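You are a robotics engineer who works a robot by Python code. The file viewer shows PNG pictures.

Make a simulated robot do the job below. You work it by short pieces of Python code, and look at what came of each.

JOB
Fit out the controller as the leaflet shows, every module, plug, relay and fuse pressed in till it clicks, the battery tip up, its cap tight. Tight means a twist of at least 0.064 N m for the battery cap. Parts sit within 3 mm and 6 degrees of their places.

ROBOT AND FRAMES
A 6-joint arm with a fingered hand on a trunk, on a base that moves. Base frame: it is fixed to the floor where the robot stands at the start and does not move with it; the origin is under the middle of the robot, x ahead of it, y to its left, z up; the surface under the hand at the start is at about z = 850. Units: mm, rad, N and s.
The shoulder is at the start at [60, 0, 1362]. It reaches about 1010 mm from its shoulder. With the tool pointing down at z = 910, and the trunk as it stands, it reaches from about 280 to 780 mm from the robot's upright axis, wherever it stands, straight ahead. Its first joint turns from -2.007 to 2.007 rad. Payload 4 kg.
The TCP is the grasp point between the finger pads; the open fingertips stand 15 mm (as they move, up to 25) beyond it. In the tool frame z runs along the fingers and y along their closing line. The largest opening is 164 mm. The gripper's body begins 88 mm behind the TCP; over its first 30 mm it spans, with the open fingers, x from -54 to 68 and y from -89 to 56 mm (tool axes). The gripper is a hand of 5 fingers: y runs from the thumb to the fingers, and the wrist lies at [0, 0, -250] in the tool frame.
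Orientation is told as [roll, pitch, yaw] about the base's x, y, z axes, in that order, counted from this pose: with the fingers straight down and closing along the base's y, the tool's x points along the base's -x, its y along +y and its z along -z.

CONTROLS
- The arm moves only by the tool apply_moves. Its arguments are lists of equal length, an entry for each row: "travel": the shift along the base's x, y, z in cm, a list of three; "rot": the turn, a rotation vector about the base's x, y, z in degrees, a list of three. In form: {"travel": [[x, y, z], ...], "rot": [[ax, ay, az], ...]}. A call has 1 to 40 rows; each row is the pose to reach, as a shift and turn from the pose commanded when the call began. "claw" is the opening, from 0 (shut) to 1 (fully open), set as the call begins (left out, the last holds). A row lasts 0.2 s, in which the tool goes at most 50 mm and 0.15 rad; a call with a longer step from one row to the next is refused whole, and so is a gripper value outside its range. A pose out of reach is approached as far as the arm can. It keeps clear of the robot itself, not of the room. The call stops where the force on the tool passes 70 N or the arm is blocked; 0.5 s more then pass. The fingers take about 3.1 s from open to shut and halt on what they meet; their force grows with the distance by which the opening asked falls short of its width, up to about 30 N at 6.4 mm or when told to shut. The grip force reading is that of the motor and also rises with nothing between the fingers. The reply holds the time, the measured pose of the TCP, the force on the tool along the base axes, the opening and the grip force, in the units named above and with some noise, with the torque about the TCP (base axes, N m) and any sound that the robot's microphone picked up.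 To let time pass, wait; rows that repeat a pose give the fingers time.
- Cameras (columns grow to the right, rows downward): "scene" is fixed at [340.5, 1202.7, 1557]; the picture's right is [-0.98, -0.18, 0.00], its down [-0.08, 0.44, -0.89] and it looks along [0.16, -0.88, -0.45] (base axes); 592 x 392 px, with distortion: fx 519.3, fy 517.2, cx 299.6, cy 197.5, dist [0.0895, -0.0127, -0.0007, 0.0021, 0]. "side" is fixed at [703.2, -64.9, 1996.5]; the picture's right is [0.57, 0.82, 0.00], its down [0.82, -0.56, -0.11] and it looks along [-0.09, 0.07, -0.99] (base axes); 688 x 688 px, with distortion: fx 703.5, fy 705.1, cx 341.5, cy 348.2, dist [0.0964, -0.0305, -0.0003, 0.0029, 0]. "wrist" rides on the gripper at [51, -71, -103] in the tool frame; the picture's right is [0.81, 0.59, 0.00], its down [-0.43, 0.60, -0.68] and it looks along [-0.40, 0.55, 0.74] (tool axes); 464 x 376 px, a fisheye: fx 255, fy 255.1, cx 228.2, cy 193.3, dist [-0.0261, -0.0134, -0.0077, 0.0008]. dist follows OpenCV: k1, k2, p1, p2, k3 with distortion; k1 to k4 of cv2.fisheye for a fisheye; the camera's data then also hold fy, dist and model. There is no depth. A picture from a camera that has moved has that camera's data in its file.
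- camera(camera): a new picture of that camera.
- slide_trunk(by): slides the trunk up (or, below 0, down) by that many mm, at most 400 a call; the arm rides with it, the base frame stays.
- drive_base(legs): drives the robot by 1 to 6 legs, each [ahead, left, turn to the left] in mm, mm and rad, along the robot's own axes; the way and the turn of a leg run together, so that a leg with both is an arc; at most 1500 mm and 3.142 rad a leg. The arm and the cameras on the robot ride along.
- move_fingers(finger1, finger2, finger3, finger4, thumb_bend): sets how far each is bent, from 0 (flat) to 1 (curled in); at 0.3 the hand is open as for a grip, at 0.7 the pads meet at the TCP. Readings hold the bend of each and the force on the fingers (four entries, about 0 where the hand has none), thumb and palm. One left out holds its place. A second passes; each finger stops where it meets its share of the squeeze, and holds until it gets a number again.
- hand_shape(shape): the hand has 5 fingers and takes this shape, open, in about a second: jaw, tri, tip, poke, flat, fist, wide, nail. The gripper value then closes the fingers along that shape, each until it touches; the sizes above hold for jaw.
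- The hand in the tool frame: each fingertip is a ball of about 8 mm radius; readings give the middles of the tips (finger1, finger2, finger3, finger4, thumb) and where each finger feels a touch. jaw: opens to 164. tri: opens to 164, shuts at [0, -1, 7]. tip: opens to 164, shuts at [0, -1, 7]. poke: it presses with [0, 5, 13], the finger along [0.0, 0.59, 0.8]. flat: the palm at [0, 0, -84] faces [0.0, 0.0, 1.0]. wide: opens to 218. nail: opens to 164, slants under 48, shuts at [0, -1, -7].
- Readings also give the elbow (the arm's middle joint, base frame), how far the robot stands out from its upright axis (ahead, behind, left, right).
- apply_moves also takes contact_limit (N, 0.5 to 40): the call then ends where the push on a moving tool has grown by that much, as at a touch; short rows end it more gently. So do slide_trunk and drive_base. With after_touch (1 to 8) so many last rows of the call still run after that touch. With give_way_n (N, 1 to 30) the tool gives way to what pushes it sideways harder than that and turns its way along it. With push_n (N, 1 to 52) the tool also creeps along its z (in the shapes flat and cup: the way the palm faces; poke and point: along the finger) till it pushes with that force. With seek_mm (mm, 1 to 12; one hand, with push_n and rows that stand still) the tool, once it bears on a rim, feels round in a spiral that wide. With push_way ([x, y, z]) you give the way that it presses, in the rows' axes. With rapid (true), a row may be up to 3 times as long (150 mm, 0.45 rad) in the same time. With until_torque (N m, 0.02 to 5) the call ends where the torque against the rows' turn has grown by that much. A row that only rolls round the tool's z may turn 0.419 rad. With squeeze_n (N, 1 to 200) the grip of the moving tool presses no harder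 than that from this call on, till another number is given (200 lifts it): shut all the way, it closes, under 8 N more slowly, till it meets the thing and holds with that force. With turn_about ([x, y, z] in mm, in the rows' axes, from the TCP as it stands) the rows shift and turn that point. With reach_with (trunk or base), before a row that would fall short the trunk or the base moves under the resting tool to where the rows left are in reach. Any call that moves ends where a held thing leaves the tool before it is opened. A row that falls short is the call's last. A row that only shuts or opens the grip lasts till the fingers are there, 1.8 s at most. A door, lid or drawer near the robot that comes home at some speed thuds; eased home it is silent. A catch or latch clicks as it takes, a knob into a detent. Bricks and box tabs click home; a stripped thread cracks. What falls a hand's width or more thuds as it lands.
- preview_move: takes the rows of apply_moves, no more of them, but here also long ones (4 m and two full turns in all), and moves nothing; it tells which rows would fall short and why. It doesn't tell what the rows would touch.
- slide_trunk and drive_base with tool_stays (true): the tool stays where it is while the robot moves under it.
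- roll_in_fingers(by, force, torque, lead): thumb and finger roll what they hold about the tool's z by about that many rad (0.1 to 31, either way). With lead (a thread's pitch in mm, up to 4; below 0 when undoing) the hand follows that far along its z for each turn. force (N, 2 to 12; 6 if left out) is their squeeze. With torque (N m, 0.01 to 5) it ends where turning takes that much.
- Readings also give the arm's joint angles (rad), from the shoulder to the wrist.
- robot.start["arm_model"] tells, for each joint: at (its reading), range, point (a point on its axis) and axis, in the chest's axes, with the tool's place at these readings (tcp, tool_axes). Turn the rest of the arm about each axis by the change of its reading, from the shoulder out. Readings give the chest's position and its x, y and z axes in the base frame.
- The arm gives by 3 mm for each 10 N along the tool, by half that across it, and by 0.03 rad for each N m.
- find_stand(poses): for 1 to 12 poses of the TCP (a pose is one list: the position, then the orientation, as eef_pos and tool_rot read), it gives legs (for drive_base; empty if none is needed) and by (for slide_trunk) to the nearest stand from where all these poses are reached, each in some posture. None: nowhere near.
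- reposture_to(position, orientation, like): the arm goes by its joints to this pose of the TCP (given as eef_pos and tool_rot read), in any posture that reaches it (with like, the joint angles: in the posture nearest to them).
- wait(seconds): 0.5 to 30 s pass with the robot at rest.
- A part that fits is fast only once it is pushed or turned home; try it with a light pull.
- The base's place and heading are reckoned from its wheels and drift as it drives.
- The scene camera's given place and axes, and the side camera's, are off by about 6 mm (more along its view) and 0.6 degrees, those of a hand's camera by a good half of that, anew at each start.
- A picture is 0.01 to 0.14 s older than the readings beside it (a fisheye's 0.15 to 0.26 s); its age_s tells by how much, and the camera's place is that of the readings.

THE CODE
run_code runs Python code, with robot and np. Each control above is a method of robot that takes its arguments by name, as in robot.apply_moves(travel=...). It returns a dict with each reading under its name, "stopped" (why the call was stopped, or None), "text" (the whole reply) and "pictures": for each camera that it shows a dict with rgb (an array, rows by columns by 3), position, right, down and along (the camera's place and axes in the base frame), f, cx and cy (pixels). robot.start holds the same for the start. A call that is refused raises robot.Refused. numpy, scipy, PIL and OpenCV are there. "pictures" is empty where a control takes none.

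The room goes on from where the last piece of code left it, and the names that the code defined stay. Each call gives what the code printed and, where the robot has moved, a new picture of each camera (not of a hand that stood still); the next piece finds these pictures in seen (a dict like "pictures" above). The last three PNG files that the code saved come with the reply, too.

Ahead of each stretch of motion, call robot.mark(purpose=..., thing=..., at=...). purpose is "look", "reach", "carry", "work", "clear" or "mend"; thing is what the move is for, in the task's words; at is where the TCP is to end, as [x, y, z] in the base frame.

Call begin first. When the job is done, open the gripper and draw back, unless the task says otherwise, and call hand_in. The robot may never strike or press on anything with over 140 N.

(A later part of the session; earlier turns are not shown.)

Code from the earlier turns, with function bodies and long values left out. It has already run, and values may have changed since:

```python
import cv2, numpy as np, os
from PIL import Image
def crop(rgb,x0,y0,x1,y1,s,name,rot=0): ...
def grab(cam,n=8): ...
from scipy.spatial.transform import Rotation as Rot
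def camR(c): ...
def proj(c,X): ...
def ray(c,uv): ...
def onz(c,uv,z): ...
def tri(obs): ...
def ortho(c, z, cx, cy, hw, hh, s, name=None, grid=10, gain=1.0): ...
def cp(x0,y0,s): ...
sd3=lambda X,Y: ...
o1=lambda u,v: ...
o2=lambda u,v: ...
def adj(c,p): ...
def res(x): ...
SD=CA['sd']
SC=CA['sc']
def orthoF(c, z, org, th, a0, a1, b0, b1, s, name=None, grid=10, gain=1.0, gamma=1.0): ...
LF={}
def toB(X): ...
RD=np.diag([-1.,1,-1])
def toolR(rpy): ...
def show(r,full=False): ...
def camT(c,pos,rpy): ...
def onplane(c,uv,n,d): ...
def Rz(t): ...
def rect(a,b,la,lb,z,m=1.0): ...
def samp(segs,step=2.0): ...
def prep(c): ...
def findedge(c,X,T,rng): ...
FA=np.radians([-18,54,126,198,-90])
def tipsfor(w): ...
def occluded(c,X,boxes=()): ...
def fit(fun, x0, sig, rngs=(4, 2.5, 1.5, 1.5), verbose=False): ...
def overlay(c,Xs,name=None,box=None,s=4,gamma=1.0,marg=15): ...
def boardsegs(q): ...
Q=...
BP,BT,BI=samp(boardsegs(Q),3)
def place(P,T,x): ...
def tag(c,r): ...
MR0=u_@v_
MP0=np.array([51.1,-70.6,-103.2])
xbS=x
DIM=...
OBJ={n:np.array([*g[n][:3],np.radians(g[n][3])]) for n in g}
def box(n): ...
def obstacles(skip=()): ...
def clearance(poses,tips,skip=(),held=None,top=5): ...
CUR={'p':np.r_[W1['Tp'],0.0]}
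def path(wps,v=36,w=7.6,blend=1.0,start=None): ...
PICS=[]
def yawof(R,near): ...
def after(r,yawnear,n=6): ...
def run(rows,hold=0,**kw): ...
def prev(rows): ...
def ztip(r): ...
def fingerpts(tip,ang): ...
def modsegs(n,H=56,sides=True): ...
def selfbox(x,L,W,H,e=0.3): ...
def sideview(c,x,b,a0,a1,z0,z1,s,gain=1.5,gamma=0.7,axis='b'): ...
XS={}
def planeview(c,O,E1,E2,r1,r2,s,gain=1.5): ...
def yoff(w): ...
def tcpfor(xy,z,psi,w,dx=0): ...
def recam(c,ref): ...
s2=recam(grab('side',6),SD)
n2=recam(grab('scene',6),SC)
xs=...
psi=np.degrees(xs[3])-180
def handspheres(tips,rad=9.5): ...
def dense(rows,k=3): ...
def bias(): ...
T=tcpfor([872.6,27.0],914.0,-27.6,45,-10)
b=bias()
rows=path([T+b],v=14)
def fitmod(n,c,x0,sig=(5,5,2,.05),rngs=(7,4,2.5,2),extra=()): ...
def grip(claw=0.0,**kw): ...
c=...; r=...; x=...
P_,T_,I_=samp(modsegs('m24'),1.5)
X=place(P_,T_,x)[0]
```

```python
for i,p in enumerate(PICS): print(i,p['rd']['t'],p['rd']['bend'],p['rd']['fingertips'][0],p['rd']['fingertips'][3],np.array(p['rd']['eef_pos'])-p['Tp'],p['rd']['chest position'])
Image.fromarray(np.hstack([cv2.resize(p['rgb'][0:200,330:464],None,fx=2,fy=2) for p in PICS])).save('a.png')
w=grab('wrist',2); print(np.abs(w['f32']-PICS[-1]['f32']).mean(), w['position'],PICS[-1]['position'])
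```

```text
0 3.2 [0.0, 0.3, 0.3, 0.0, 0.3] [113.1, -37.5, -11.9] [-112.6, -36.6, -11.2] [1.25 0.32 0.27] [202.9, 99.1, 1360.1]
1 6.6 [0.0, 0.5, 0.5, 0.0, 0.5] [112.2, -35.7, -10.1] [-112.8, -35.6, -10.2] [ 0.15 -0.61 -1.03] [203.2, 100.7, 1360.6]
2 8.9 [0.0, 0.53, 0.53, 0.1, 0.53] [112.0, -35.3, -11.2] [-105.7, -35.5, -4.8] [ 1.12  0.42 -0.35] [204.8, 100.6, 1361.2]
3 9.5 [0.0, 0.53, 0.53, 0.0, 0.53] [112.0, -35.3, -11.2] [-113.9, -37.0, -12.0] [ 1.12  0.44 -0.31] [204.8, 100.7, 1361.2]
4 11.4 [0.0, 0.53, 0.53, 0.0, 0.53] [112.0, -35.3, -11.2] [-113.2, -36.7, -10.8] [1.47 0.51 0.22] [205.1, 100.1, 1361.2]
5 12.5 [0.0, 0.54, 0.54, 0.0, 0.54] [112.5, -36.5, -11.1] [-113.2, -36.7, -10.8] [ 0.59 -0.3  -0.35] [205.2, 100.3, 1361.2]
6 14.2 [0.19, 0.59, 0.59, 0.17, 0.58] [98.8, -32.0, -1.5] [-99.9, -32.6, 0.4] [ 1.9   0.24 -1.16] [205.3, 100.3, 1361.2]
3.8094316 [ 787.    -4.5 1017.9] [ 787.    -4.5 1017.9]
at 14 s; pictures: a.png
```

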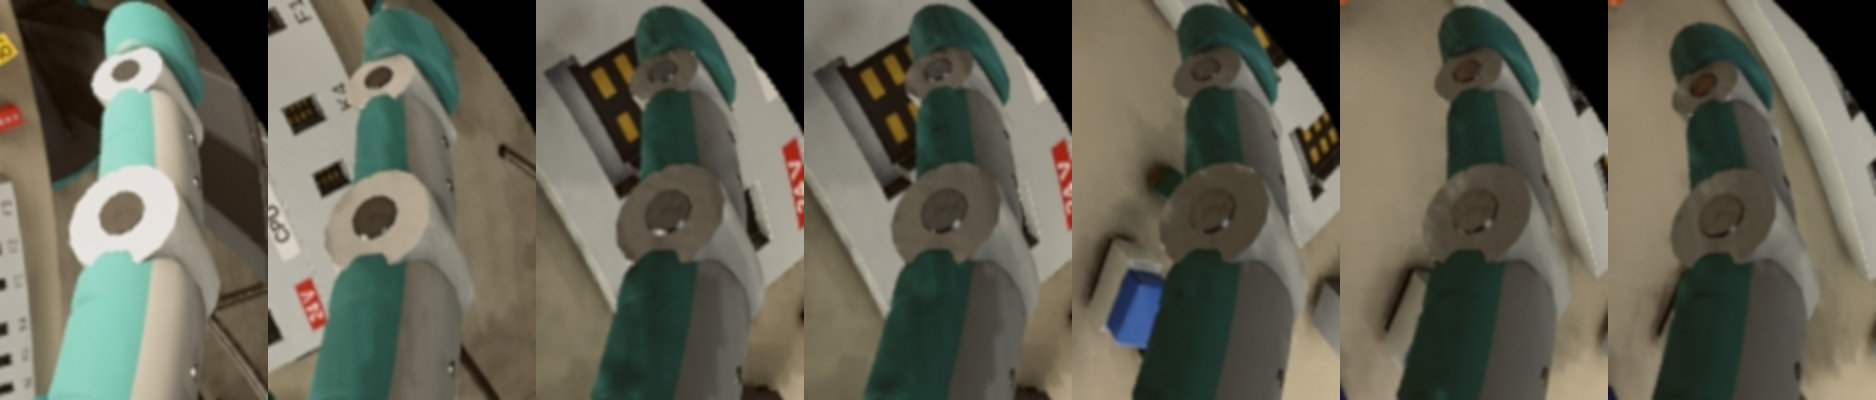

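```python
XB=np.array([609.5,89.7,872.9,np.radians(-15.3)])
def fromB(a,b,z=0): return XB[:3]+Rz(XB[3])@np.array([a,b,z])
def inhand(c,x): return np.r_[c['TR'].T@(x[:3]-c['Tp']),np.degrees(x[3])-yawof(c['TR'],0)]
def tcp_to(H,top,head,near):
    psi=head-H[3]; psi+=360*round((near-psi)/360); return np.r_[np.array(top)-Rz(np.radians(psi))@RD@H[:3],psi]
H=inhand(c,x); print(H)
T=tcp_to(H,fromB(41.5,128,64+10),np.degrees(XB[3]),-195); print(T)
b=bias(); p=CUR['p']
rows=path([p+[0,1,16,0],[862,72,980,-30],[800,150,990,-85],[700,196,985,-180],T+[0,0,22,0],T+[1.5,0,0,0]],v=30)
held=(H[:3]+[-43,-22.5,0],H[:3]+[43,22.5,64])
print(len(rows),clearance(dense(rows)[2:]-b*0.5,r['fingertips'],skip=['m24'],held=held)); prev(rows)
robot.mark(purpose='carry',thing='24 V module',at=list(T[:3]-[0,0,18]))
r=run(rows,hold=3); c=CUR['c']; print(r['bend'],r['fingertips'])
x0=np.r_[c['Tp']+c['TR']@H[:3],np.radians(H[3]+CUR['m'][3])]
x=fitmod('m24',c,x0)
xb=fit(lambda y:[(c,*place(BP,BT,y),[selfbox(x,86,45,56,-1)])],XB,[10,10,5,.03],rngs=(8,6,4,2.5,1.5)); print(xb,np.degrees(xb[3]),fit.n,fit.mad,fit.sd)
X=place(P_,T_,x)[0]; Y=place(BP,BT,xb)[0]
overlay(c,[X[~occluded(c,X,[selfbox(x,86,45,56)])],Y[~occluded(c,Y,[selfbox(x,86,45,56)])]],'a.png',box=(0,0,464,330),s=3.2,gamma=0.7)
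```

```text
[ -5.98  -2.38  -0.21 180.11]
[ 688.43  198.33  946.69 -195.41]
27 [('table', (9.9, 'held', 0)), ('board', (10.3, 'held', 78)), ('v010', (12.1, 'held', 30)), ('or2', (15.2, 'held', 0)), ('leaflet', (17.7, 'cam', 0))]
every row is in reach
fingertips at the last pose, as now bent (base frame): [[793.0, 203.0, 948.0], [699.0, 170.0, 941.0], [666.0, 178.0, 941.0], [602.0, 257.0, 947.0], [697.0, 227.0, 941.0]]
t 20.4 pos [690.4, 198.8, 947.8] rot [  0.06   0.11 164.55] F [0.2, 0.2, -1.7] T [0.0, -0.02, -0.01] w 47.3 gf 30.3 ff [0.0, 15.8, 18.0, 0.0, 33.6, 0.0] stopped None
   > mean force: [0.23, 0.15, -2.05]
   > touch: [-, [18.1, 19.1, 6.1], [-18.6, 19.1, 5.2], -, [0.3, -27.4, 6.2]]
   > joints allow a turn about the tool's z of: [0.873, -5.061]
   cam-derived [ 689.31  198.21  947.28 -195.22] tilt [-0.05 -0.14] pic 7
[0.27, 0.6, 0.6, 0.27, 0.58] [[88.8, -28.5, 5.2], [18.2, 24.1, 6.1], [-18.6, 24.0, 5.8], [-88.8, -28.8, 4.9], [-0.6, -31.0, 5.6]]
m24 [684.59 203.75 947.03] -15.086808400942388 308 mad 0.18 in tool [-6.01 -4.11  0.23]
[608.25  91.85 872.33  -0.26] -14.92236994071655 385 0.21029770652420013 [0.06 0.08 0.09 0.  ]
at 20 s; pictures: scene, wrist, side, a.png
```

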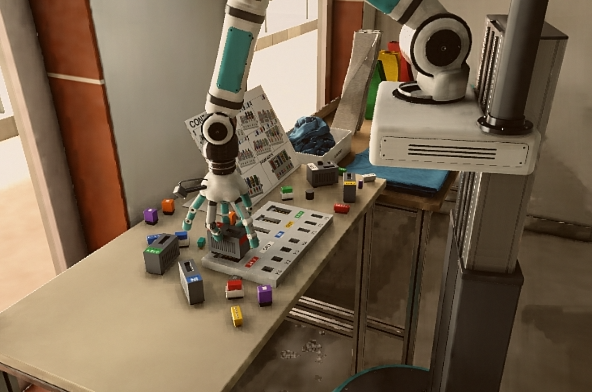

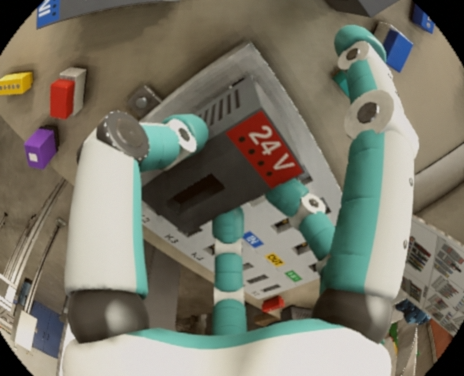

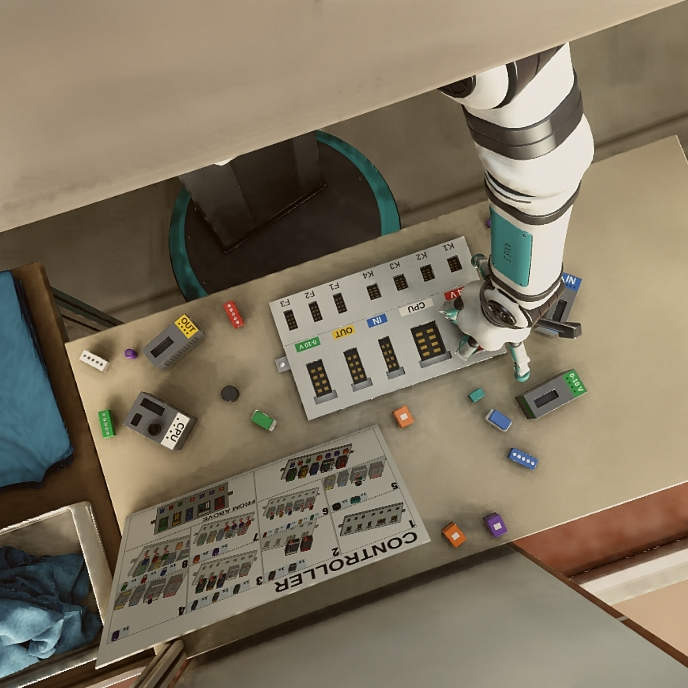

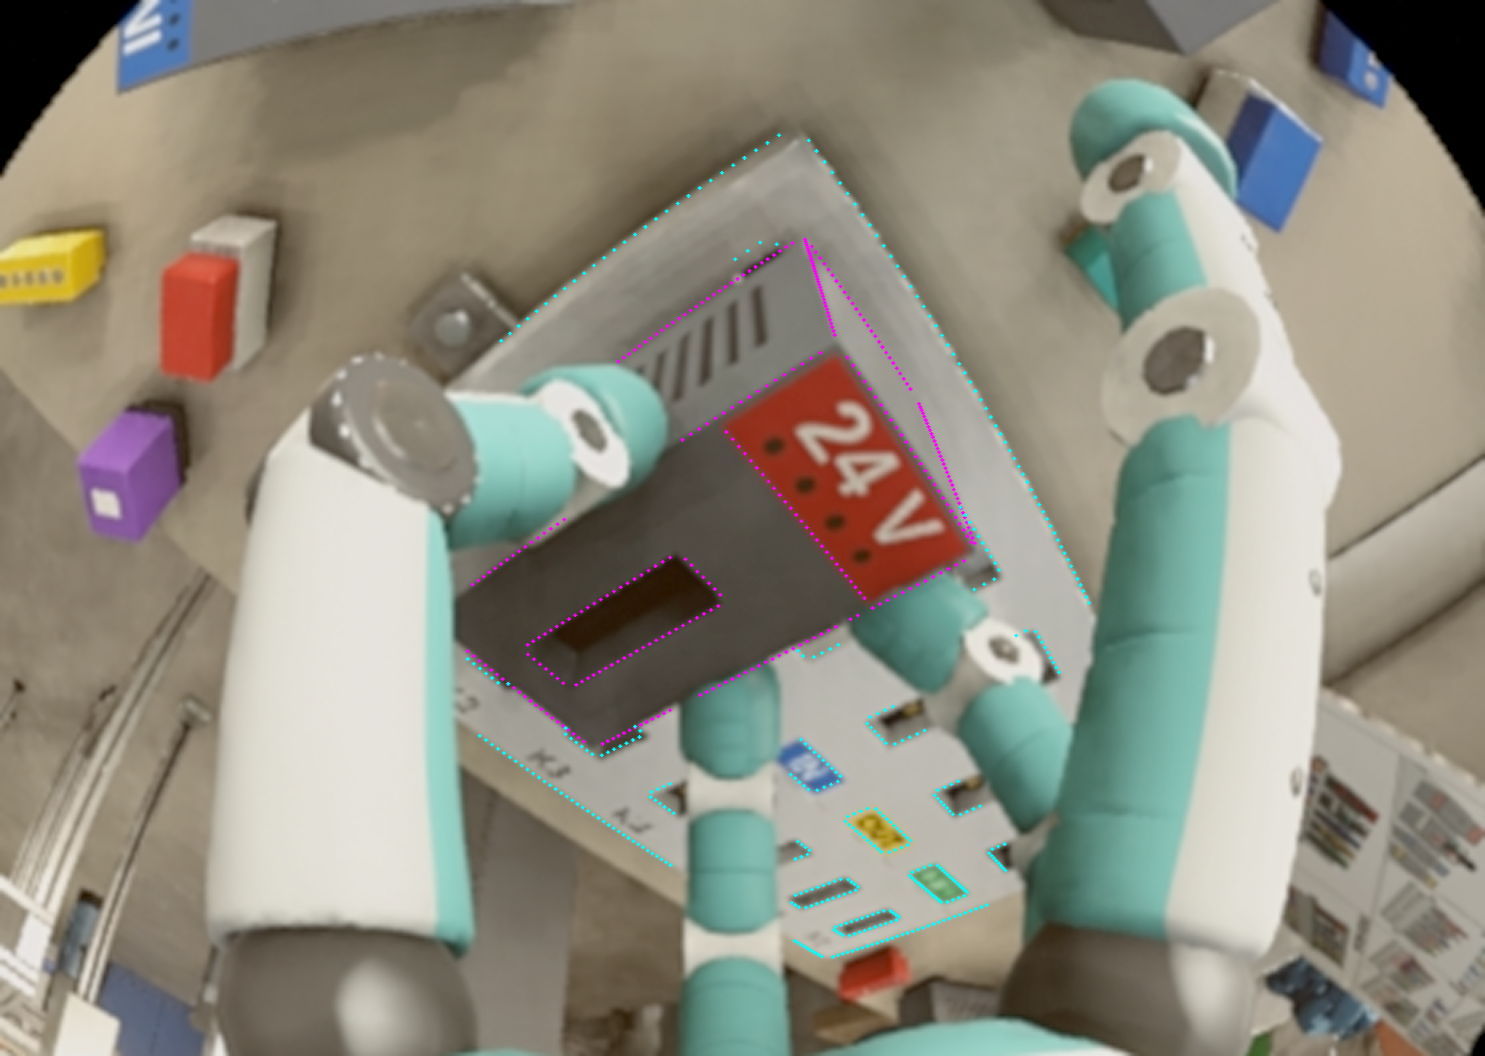

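```python
def boardsegs2(q):
    S=boardsegs(q); S+=rect(0,0,q['BL'],q['BW'],-22,3)
    return S
BP,BT,BI=samp(boardsegs2(Q),3)
def bbox(y): return selfbox(y,200,335,22,0.3)
def mounted(c,m,dp=np.zeros(6)):
    d=dict(c); TR=Rot.from_rotvec(dp[3:]).as_matrix()@c['TR']; Tp=c['Tp']+dp[:3]
    d['position']=Tp+TR@(MP0+m[:3]); d['right'],d['down'],d['along']=Rot.from_rotvec(m[3:6]).as_matrix()@MR0@TR.T
    if len(m)>6: d['f']=255*(1+m[6]); d['fy']=255.1*(1+m[6])
    return d
for p in PICS: prep(p)
use=[0,1,3,7]; xm7=x.copy()
boxes={0:[box(n) for n in OBJ],1:[box(n) for n in OBJ if n!='m24'],3:[],7:[selfbox(xm7,86,45,56,-1.5)]}
def fun(y):
    return [(mounted(PICS[i],y[4:10],y[10+6*k:16+6*k]),*place(BP,BT,y[:4]),boxes[i]+[bbox(y[:4])]) for k,i in enumerate(use)]
y0=np.r_[XB,np.zeros(6+6*len(use))]; sig=np.r_[10,10,5,.03,[2]*3,[.004]*3,([.6]*3+[.0015]*3)*len(use)]
y=fit(fun,y0,sig,rngs=(4,2.5,1.5,1.5)); print(y[:4],np.degrees(y[3]),fit.n,fit.mad); print('mount',y[4:7],np.degrees(y[7:10]),fit.sd[4:10]); print(y[10:].reshape(-1,6)*[1,1,1,57.3,57.3,57.3])
F=fun(y); cc,Y,_,bx=F[3]; overlay(cc,[Y[~occluded(cc,Y,bx)]],'a.png',box=(100,20,380,310),s=4.5,gamma=1.3)
n3=recam(grab('scene',8),SC); crop(n3['rgb'],195,205,270,285,14,'b.png')
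```

```text
[608.11  89.5  872.49  -0.26] -15.098603721428024 2265 0.1694621162102475
mount [ 0.13 -1.59 -0.08] [ 0.12 -0.26 -0.1 ] [0.51 0.38 1.86 0.   0.   0.  ]
[[-0.18 -0.23 -0.41  0.05 -0.06  0.04]
 [-0.15  0.17 -1.05 -0.02 -0.    0.1 ]
 [ 0.34 -0.05  0.68 -0.01 -0.02 -0.09]
 [-0.    0.11  0.78 -0.04 -0.11 -0.03]]
at 20 s; pictures: a.png, b.png
```

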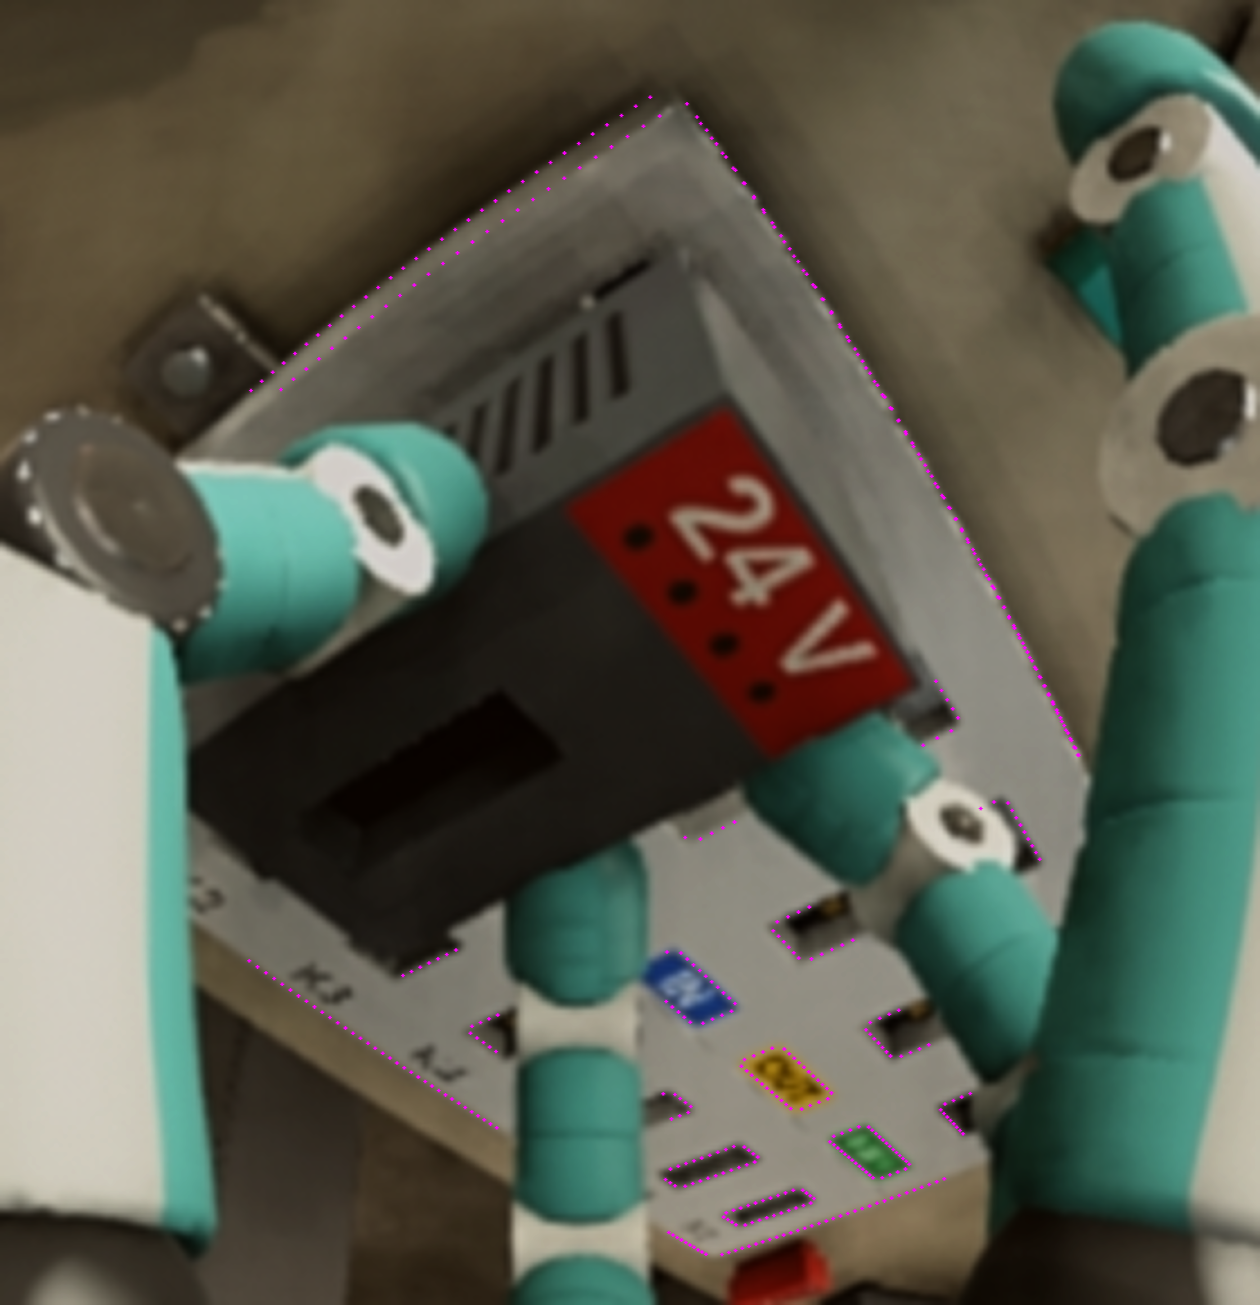

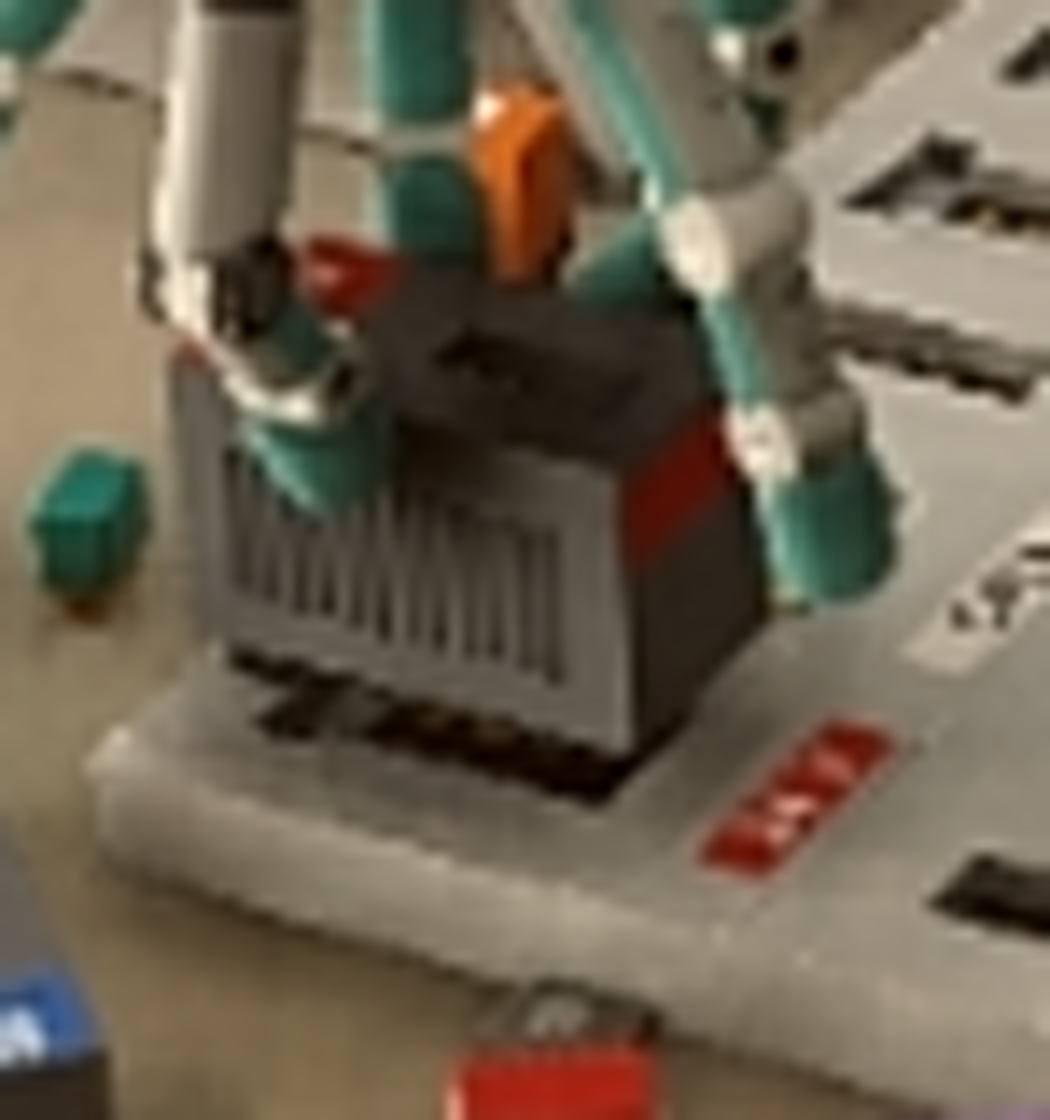

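```python
MOUNT=y[4:10].copy(); XB=y[:4].copy(); yba=y.copy()
def place6(P,T,x): R=Rot.from_rotvec([x[4],x[5],0]).as_matrix()@Rz(x[3]); return P@R.T+x[:3],T@R.T
def box6(x,L,W,H,e=0.3):
    R=Rot.from_rotvec([x[4],x[5],0]).as_matrix()@Rz(x[3]); return (x[:3]-R[:,2]*H/2,R,np.array([L/2-e,W/2-e,H/2-e]))
def modsegs2(d,cpu=False):
    L,W,H,l0,l1,lw,sa,sl,sw=d
    S=[((-L/2,-W/2+2,0),(-L/2,W/2-2,0)),((-L/2+2,-W/2,0),(l0-2,-W/2,0)),((-L/2+2,W/2,0),(l0-2,W/2,0))]
    S+=rect((l0+l1)/2,0,l1-l0,W-lw,0)+rect(sa,15.5 if cpu else 0,sl,sw,0)
    if cpu: S+=rect(-27.5,-12.5,10.5,19,0)
    S+=rect(0,0,L,W,-H,2)+[((a*L/2,b*W/2,-2),(a*L/2,b*W/2,-H+2)) for a in(-1,1) for b in(-1,1)]
    return S
def sampfix(segs,ns):
    P=[];T=[]
    for (p,q),n in zip(segs,ns):
        p=np.array(p,float);q=np.array(q,float); t=(np.arange(n)+.5)/n; P.append(p+np.outer(t,q-p)); T.append(np.tile((q-p)/np.linalg.norm(q-p),(n,1)))
    return np.vstack(P),np.vstack(T)
def counts(segs,step): return [max(1,int(np.linalg.norm(np.subtract(q,p))/step)) for p,q in segs]
d0=np.array([86,45,56,22.3,42.5,1.5,-15.5,37,13]); ns=counts(modsegs2(d0),1.5)
c1=mounted(PICS[1],MOUNT,yba[16:22]); c4,c5=mounted(PICS[4],MOUNT),mounted(PICS[5],MOUNT); c7=mounted(PICS[7],MOUNT,yba[28:34])
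def fun(y):
    d=y[:9]; P,T=sampfix(modsegs2(d),ns); out=[]
    for k,cc in enumerate([c1,c4,c5]):
        xx=np.r_[y[9+4*k:13+4*k],0,0]; out.append((cc,*place6(P,T,xx),[box6(xx,*d[:3])]))
    xx=y[21:27]; out.append((c7,*place6(P,T,xx),[box6(xx,*d[:3])]))
    out.append((SD,*place6(P,T,np.r_[y[27:31],0,0]),[box6(np.r_[y[27:31],0,0],*d[:3])]))
    return out
zt=XB[2]+42.3
y0=np.r_[d0,792,83,zt,2.762,871.3,27,zt,2.66,871.3,27,zt,2.66,685,205,947,np.radians(-15.1),0,0,XS['m24']]
sig=np.r_[[1.5]*9,4,4,.5,.03,4,4,.7,.03,4,4,.7,.03,4,4,2,.03,.03,.03,2,2,.3,.03]
y=fit(fun,y0,sig,rngs=(5,3,2,1.5)); print(y[:9],fit.mad); print(y[9:21].reshape(3,4)); xm=y[21:27]; print(xm[:3],np.degrees(xm[3:]),fit.sd[21:27]*[1,1,1,57,57,57]); MD=y[:9].copy()
def inB(X,xb=None): xb=XB if xb is None else xb; return Rz(xb[3]).T@(np.array(X[:3])-xb[:3])
print('top in board',inB(xm),'foot',inB(place6(np.array([[0,0,-64.]]),np.zeros((1,3)),xm)[0][0]),np.degrees(xm[3]-XB[3]))
F=fun(y); ims=[]
for k in (2,3):
    cc,Y,_,bx=F[k]; ims.append(overlay(cc,[Y[~occluded(cc,Y,bx)]],None,box=(130,60,320,250),s=5,gamma=0.7))
Image.fromarray(np.hstack(ims)).save('a.png')
# scene cross-check
xbs=fit(lambda y:[(SC,*place(BP,BT,y),[bbox(y)])],xbS,[3,3,1,.01],rngs=(2,1.5,1.5)); print('scene board',xbs,np.degrees(xbs[3]),fit.mad)
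n3['tips']=c['tips']; n3['TR']=c['TR']; n3['Tp']=xbs[:3]+Rz(xbs[3])@inB(c['Tp'])
P,T=sampfix(modsegs2(MD),ns)
x0=np.r_[xbs[:3]+Rz(xbs[3])@inB(xm),xbs[3],0,0]
xs=fit(lambda x:[(n3,*place6(P,T,x),[box6(x,*MD[:3])])],x0,[3,.3,3,.003,.003,.03],rngs=(2,1.5,1.5)); print(inB(xs,xbs),np.degrees(xs[3:]),fit.mad)
Y=place6(P,T,xs)[0]; Z=place(BP,BT,xbs)[0]; bx=[box6(xs,*MD[:3]),bbox(xbs)]
foot=place6(*samp(rect(32.5,0,11,41,-64,0)+rect(0.5,0,53,31,-64,0),1.5)[:2],xs)[0]
overlay(n3,[Y[~occluded(n3,Y,bx)],Z[~occluded(n3,Z,bx)],foot[~occluded(n3,foot,bx)]],'b.png',box=(195,215,260,280),s=16,gamma=0.7)
```

```text
[ 87.49  45.22  55.09  22.39  42.64   0.32 -16.13  36.82  12.94] 0.10468983375164438
[[792.1   85.49 913.41   2.77]
 [873.13  26.37 912.17   2.66]
 [872.09  29.16 912.64   2.66]]
[684.31 204.03 946.32] [-14.81  -0.62   0.14] [0.1  0.09 0.16 0.08 0.12 0.09]
top in board [ 43.74 130.43  73.83] foot [ 43.77 129.71   9.84] 0.2930654768502415
scene board [609.62  93.31 876.07  -0.27] -15.717802095235324 0.14720898714026048
[ 43.23 130.16  74.79] [-15.81  -0.2   -0.66] 0.1374048173043868
at 20 s; pictures: a.png, b.png
```

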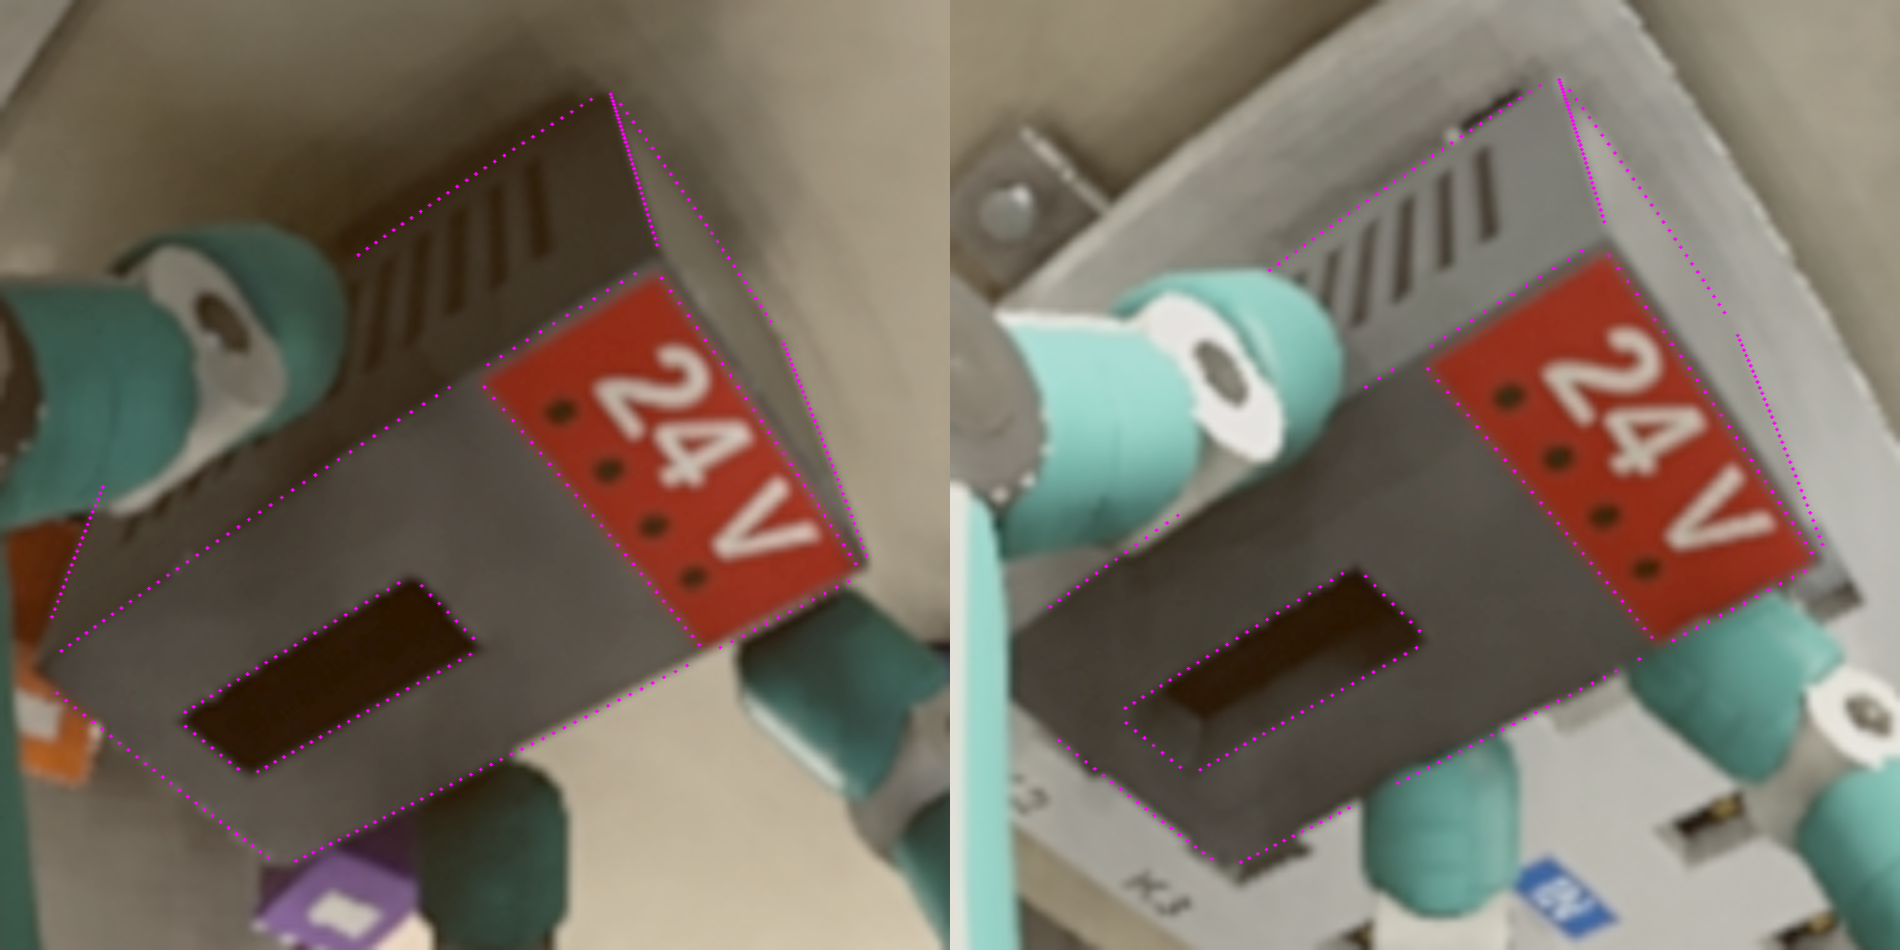

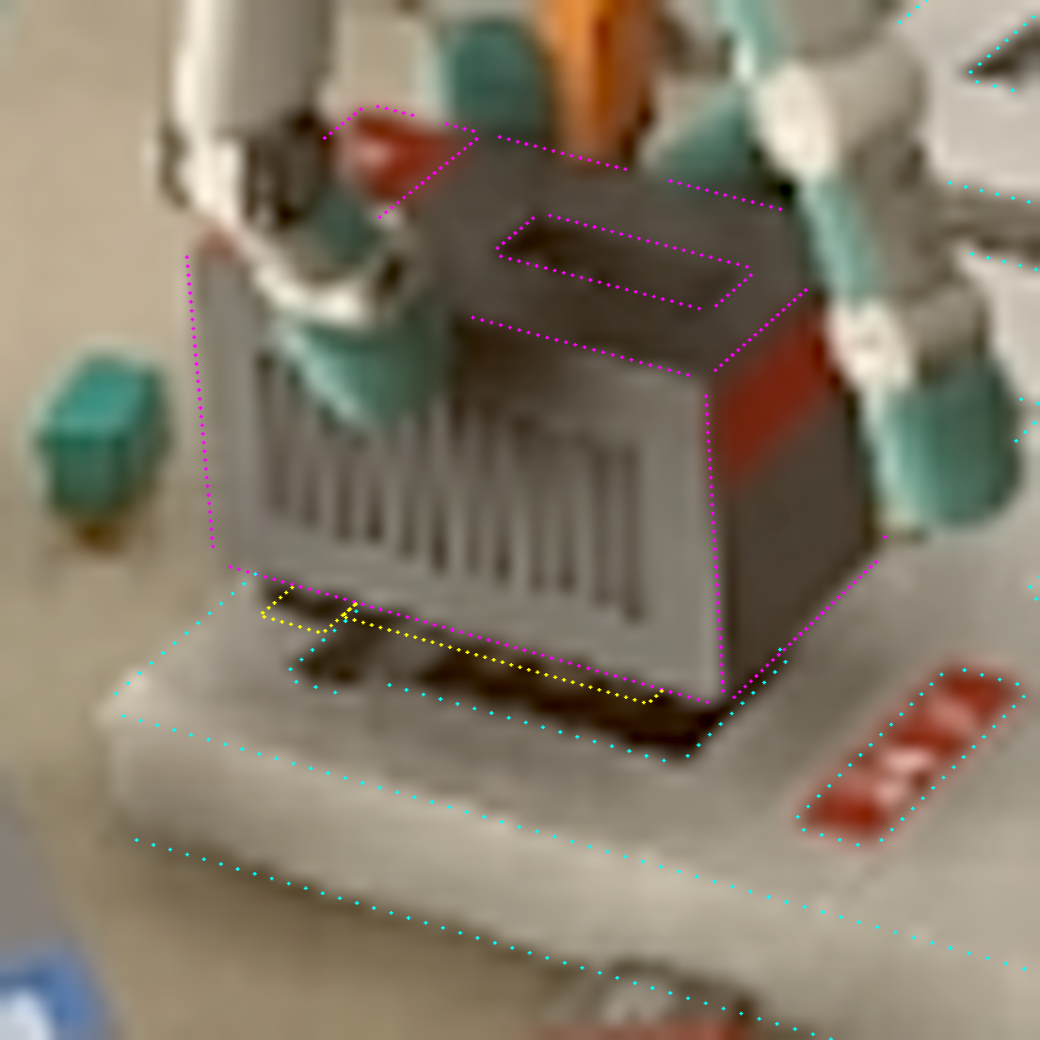

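```python
DIM['m24']=(88,46,63);DIM['cpu']=(88,56,63);DIM['mIN']=(88,32,63);DIM['out']=(88,36,63);DIM['v010']=(88,40,63)
dB=np.array([41.4-43.7,128-129.9,0]); dW=Rz(XB[3])@dB
p=CUR['p']; p1=p+np.r_[dW,-0.25]
zs=[-2,-4,-6,-7.5,-9,-10.5,-12,-13.5,-15,-16.5,-18,-19.5,-21]
rows=[np.r_[(p+(p1-p)*min(1,(i+1)/2))[:2],p[2]+z,p1[3]] for i,z in enumerate(zs)]
z_hover=CUR['m'][2]
robot.mark(purpose='carry',thing='24 V module',at=list(p1[:3]-[0,0,19]))
r=run(rows,contact_limit=6); c=CUR['c']; print(r['bend'],r['fingertips'],'sunk',z_hover-CUR['m'][2])
```

```text
t 23.9 pos [686.8, 198.0, 927.8] rot [  0.     0.11 164.38] F [-1.3, 0.5, -3.1] T [0.05, -0.01, 0.05] w 47.2 gf 30.2 ff [0.1, 15.0, 18.1, 0.1, 33.3, 0.1] stopped stopped in row 13: the force on the tool changed by as much as was asked; the commanded pose now lies on the row's line, as far along as the tool got
   > touch: [-, [18.6, 19.3, 6.2], [-17.7, 19.4, 6.3], -, [0.2, -27.5, 6.0]]
   > joints allow a turn about the tool's z of: [0.873, -5.061]
   > heard: snap
   > stopped in row 13: the force on the tool changed by as much as was asked; the commanded pose now lies on the row's line, as far along as the tool got
   cam-derived [ 687.02  196.73  929.53 -195.72] tilt [ 0.08 -0.07] pic 8
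[0.27, 0.59, 0.6, 0.27, 0.58] [[88.8, -28.5, 5.2], [18.2, 24.1, 6.1], [-18.6, 24.0, 5.8], [-88.8, -28.8, 4.9], [0.5, -31.5, 6.0]] sunk 17.748071304180144
at 24 s; pictures: scene, wrist, side
```

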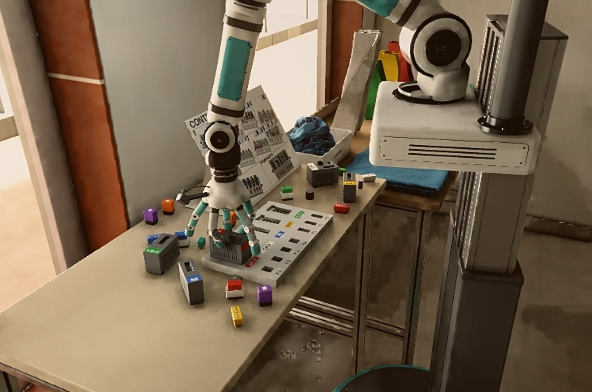

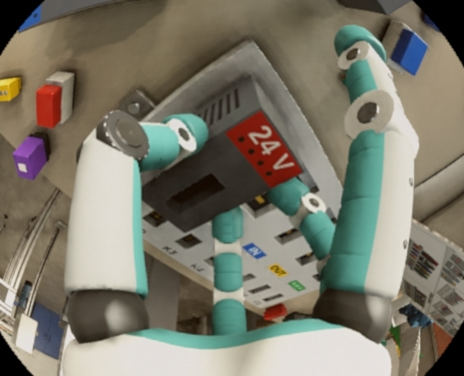

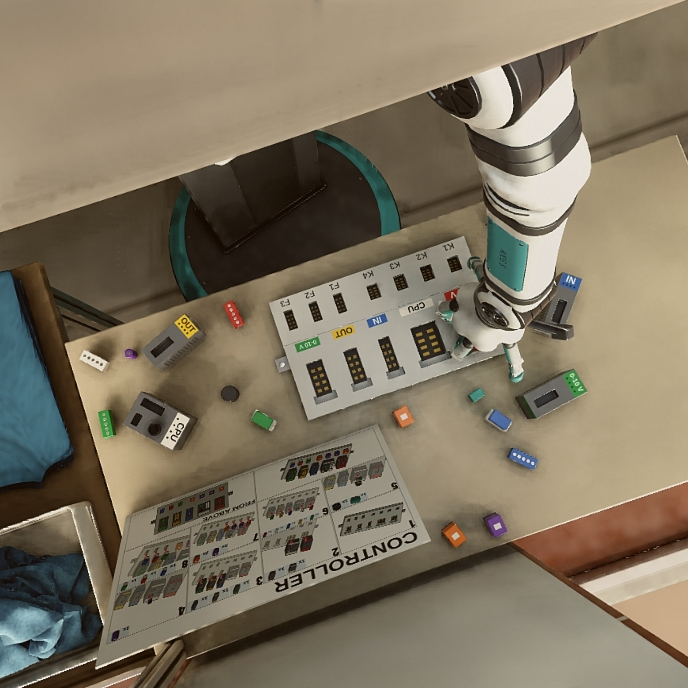

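```python
def fitboard(c,boxes,extra=None,rngs=(5,3,2,1.5),sp=1.5):
    cm=lambda d: mounted(c,MOUNT,d)
    d=fit(lambda d:[(cm(d),*place(BP,BT,XB),list(boxes)+[bbox(XB)])]+(extra(cm(d)) if extra else []),np.zeros(6),[sp,sp,sp*.7,.0015,.0015,.002],rngs=rngs)
    print('   board fit: cam shift',d[:3],np.degrees(d[3:]),'n',fit.n,'mad %.2f'%fit.mad); return cm(d),d
def mdims(n): d=MD.copy(); d[1]=MD[1]-46+DIM[n][1]; return d
def fitmod6(n,cc,x0,sig=(4,4,2,.03,.02,.02),rngs=(6,4,2.5,1.5),extra=()):
    d=mdims(n); S=modsegs2(d,n=='cpu'); P,T=sampfix(S,counts(S,1.5)); x0=np.r_[x0,0,0][:6]
    x=fit(lambda x:[(cc,*place6(P,T,x),[box6(x,*d[:3]),*extra])],x0,sig,rngs=rngs)
    fitmod6.pts=place6(P,T,x)[0]; fitmod6.box=box6(x,*d[:3])
    print('  ',n,x[:3],np.degrees(x[3:]),'n',fit.n,'mad %.2f'%fit.mad,'| board',inB(x),'dyaw %.2f'%np.degrees(x[3]-XB[3])); return x
x0=np.r_[fromB(41.4,128,55.5),XB[3]]
cb,d=fitboard(c,[selfbox(x0,88,46,55,-1.5)]); xm=fitmod6('m24',cb,x0)
def pull(f=4,d=3.5):
    p=CUR['p']; z0=CUR['m'][2]
    r=run([p+[0,0,d*k/4,0] for k in (1,2,3,4)],contact_limit=f); print('   rose',CUR['m'][2]-z0); return r
robot.mark(purpose='work',thing='24 V module',at=list(CUR['p'][:3]))
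r=pull(3.5); c=CUR['c']
cb,d=fitboard(c,[selfbox(x0,88,46,55,-1.5)]); xm=fitmod6('m24',cb,x0)
```

```text
board fit: cam shift [-0.37 -0.77 -0.42] [-0.13 -0.12  0.07] n 485 mad 0.16
   m24 [681.34 201.58 926.91] [-15.34   0.28  -0.  ] n 270 mad 0.10 | board [ 41.51 127.29  54.42] dyaw -0.25
t 25.0 pos [686.8, 198.2, 927.7] rot [  0.     0.23 164.38] F [-0.7, -0.6, -1.0] T [0.0, -0.03, 0.05] w 46.8 gf 29.7 ff [0.0, 15.2, 18.2, 0.0, 32.5, 0.0] stopped stopped in row 3: the force on the tool changed by as much as was asked; the commanded pose now lies on the row's line, as far along as the tool got
   > touch: [-, [17.7, 18.6, 5.7], [-17.7, 18.5, 6.0], -, [-0.5, -27.0, 5.9]]
   > joints allow a turn about the tool's z of: [0.873, -5.061]
   > stopped in row 3: the force on the tool changed by as much as was asked; the commanded pose now lies on the row's line, as far along as the tool got
   cam-derived [ 686.97  196.84  929.45 -195.72] tilt [ 0.03 -0.1 ] pic 9
   rose -0.08327622786282518
   board fit: cam shift [-0.34 -0.74 -0.37] [-0.12 -0.13  0.09] n 480 mad 0.17
   m24 [681.47 201.74 926.91] [-15.26   0.06   0.08] n 267 mad 0.09 | board [ 41.6  127.48  54.42] dyaw -0.16
at 25 s; pictures: scene, wrist, side
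```

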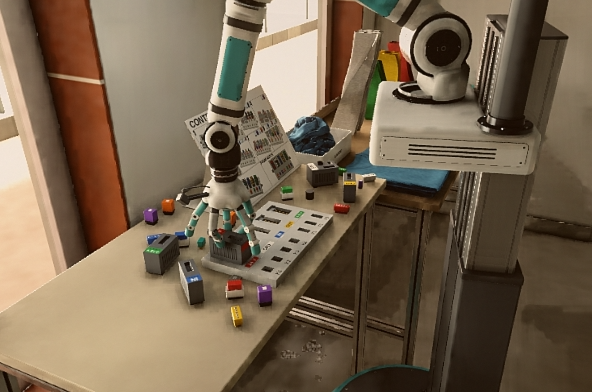

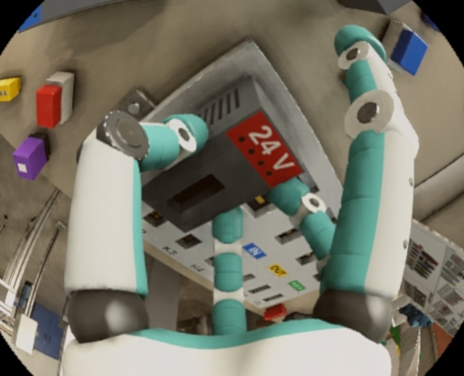

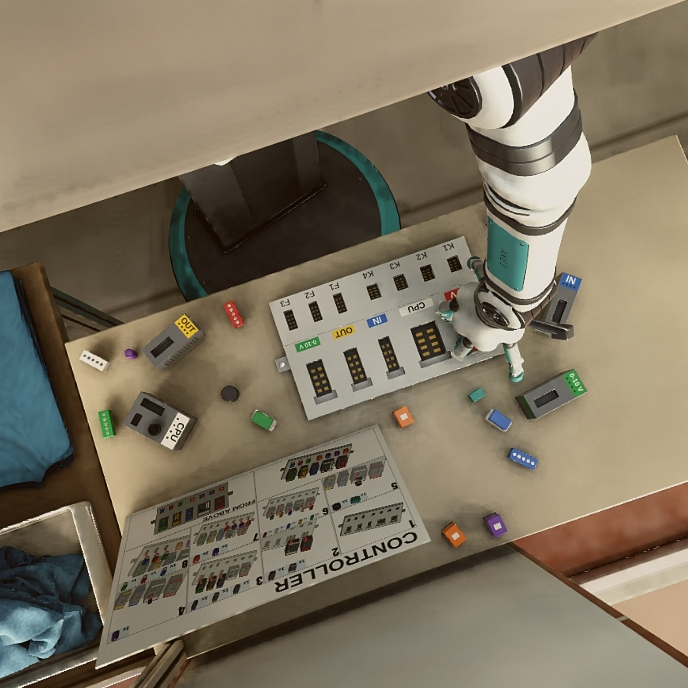

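```python
def old2new(x):
    q=Rz(xbS[3]).T@(x[:3]-xbS[:3]); return np.r_[fromB(*q),x[3]-xbS[3]+XB[3]]
ZT=XB[2]-22.4
for n in OBJ:
    if n=='m24': continue
    x=XS[n] if n in XS else OBJ[n]
    # re-intersect the side camera's ray at the corrected height
    hgt={'o':44,'p':23.5,'f':42,'c':25,'b':26}[n[0]] if n not in XS else 63
    if n.startswith('pur'): hgt=44
    if n=='cap': hgt=22
    X=onz(SD,proj(SD,x[:3]),xbS[2]-22.4+hgt)[0]; OBJ[n]=old2new(np.r_[X,x[3]]); print(n,OBJ[n][:3],round(np.degrees(OBJ[n][3]),1))
for k in LF: LF[k]=old2new(np.r_[LF[k],0])[:3]
OBJ['m24']=np.r_[fromB(41.5,127.7,54.5),XB[3]]
def tips2(w):  # spare fingers as they hang while gripping
    t=tipsfor(w); t[0]=[88.5,-28.7,5.5]; t[3]=[-88.5,-28.7,5.5]; return t
def opening(w): return 2*((w+16)/1.809-8)
psi=np.degrees(OBJ['cpu'][3])-180
T=tcpfor(OBJ['cpu'][:2],OBJ['cpu'][2]-1,psi,56,-6); print(T, clearance([T],tips2(64),skip=['cpu']),clearance([T],tipsfor(82)))
p=CUR['p']
rows=path([p+[0,0,40,0],[560,-200,985,-160],T+[0,0,45,0],T+[0,0,27,0]]); rows=np.vstack([p,rows])
print(len(rows),clearance(dense(rows),tipsfor(82))); prev(rows)
robot.mark(purpose='reach',thing='CPU module',at=list(T[:3]))
r=run(rows,hold=1,claw=0.5); c=CUR['c']; print(r['bend'])
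def cal(c): return mounted(c,MOUNT)
x=fitmod6('cpu',cal(c),OBJ['cpu'],sig=(4,4,1,.03,.001,.001),rngs=(8,5,3,1.5))
def pic(cc,pts,boxes,name='a.png',box=(60,20,400,320),s=4,gamma=0.75): return overlay(cc,[P[~occluded(cc,P,boxes)] for P in pts],name,box=box,s=s,gamma=gamma)
pic(cal(c),[fitmod6.pts],[fitmod6.box])
```

```text
cpu [ 532.92 -287.19  913.09] 27.9
mIN [730.59 329.9  913.09] 124.7
out [ 440.41 -204.17  913.09] 97.3
v010 [838.37 237.25 913.09] 84.0
or1 [740.19  29.38 894.09] -6.4
or2 [930.01  -8.4  894.09] 3.6
pur1 [566.18 335.7  894.09] 21.6
pur2 [953.13  52.15 894.09] -9.4
fred [635.48 323.22 892.09] 20.6
fgreen [ 620.91 -155.94  892.09] 24.6
fblue [825.94 149.36 892.09] 20.6
pred [ 451.59 -102.92  873.59] -7.4
pyel [609.33 398.13 873.59] -64.4
pwhite [ 389.36 -326.99  873.59] 28.6
pblue [897.81 147.55 873.59] 28.6
pgreen [ 485.79 -362.36  873.59] -19.9
card [776.97 145.98 875.09] 0.6
bat [ 412.68 -274.48  876.09] 0.6
cap [ 555.33 -178.46  872.09] 0.6
[ 540.01 -287.75  912.09 -152.13] [('bat', (37.9, 'f4', 0)), ('fgreen', (41.7, 'f1', 0)), ('out', (43.5, 'f5', 0)), ('pwhite', (43.9, 'f4', 0)), ('pgreen', (44.1, 'f3', 0))] [('cpu', (5.9, 'f2', 0)), ('fgreen', (36.3, 'f1', 0)), ('pgreen', (38.2, 'f3', 0)), ('out', (41.1, 'f5', 0)), ('pwhite', (43.1, 'f4', 0))]
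19 [('m24', (10.3, 'f3', 0)), ('cpu', (15.0, 'f2', 56)), ('v010', (19.3, 'f1', 0)), ('board', (40.5, 'f2', 2)), ('out', (47.0, 'f5', 56))]
every row is in reach
fingertips at the last pose, as now bent (base frame): [[605.0, -220.0, 934.0], [567.0, -300.0, 933.0], [535.0, -317.0, 933.0], [447.0, -303.0, 934.0], [525.0, -260.0, 933.0]]
t 31.1 pos [540.7, -287.7, 939.2] rot [  -0.11    0.23 -152.23] F [0.4, -0.3, 0.0] T [0.0, 0.02, 0.01] w 81.5 gf 0.0 ff [0.0, 0.0, 0.1, 0.0, 0.0, 0.1] stopped None
   > joints allow a turn about the tool's z of: [2.793, -3.142]
   cam-derived [ 539.53 -288.66  939.5  -152.36] tilt [ 0.16 -0.25] pic 10
[0.0, 0.5, 0.5, 0.1, 0.5]
   cpu [ 530.32 -285.97  913.08] [27.75  0.02 -0.1 ] n 401 mad 0.14 | board [  22.7  -382.77   40.59] dyaw 42.85
at 31 s; pictures: scene, wrist, side, a.png
```

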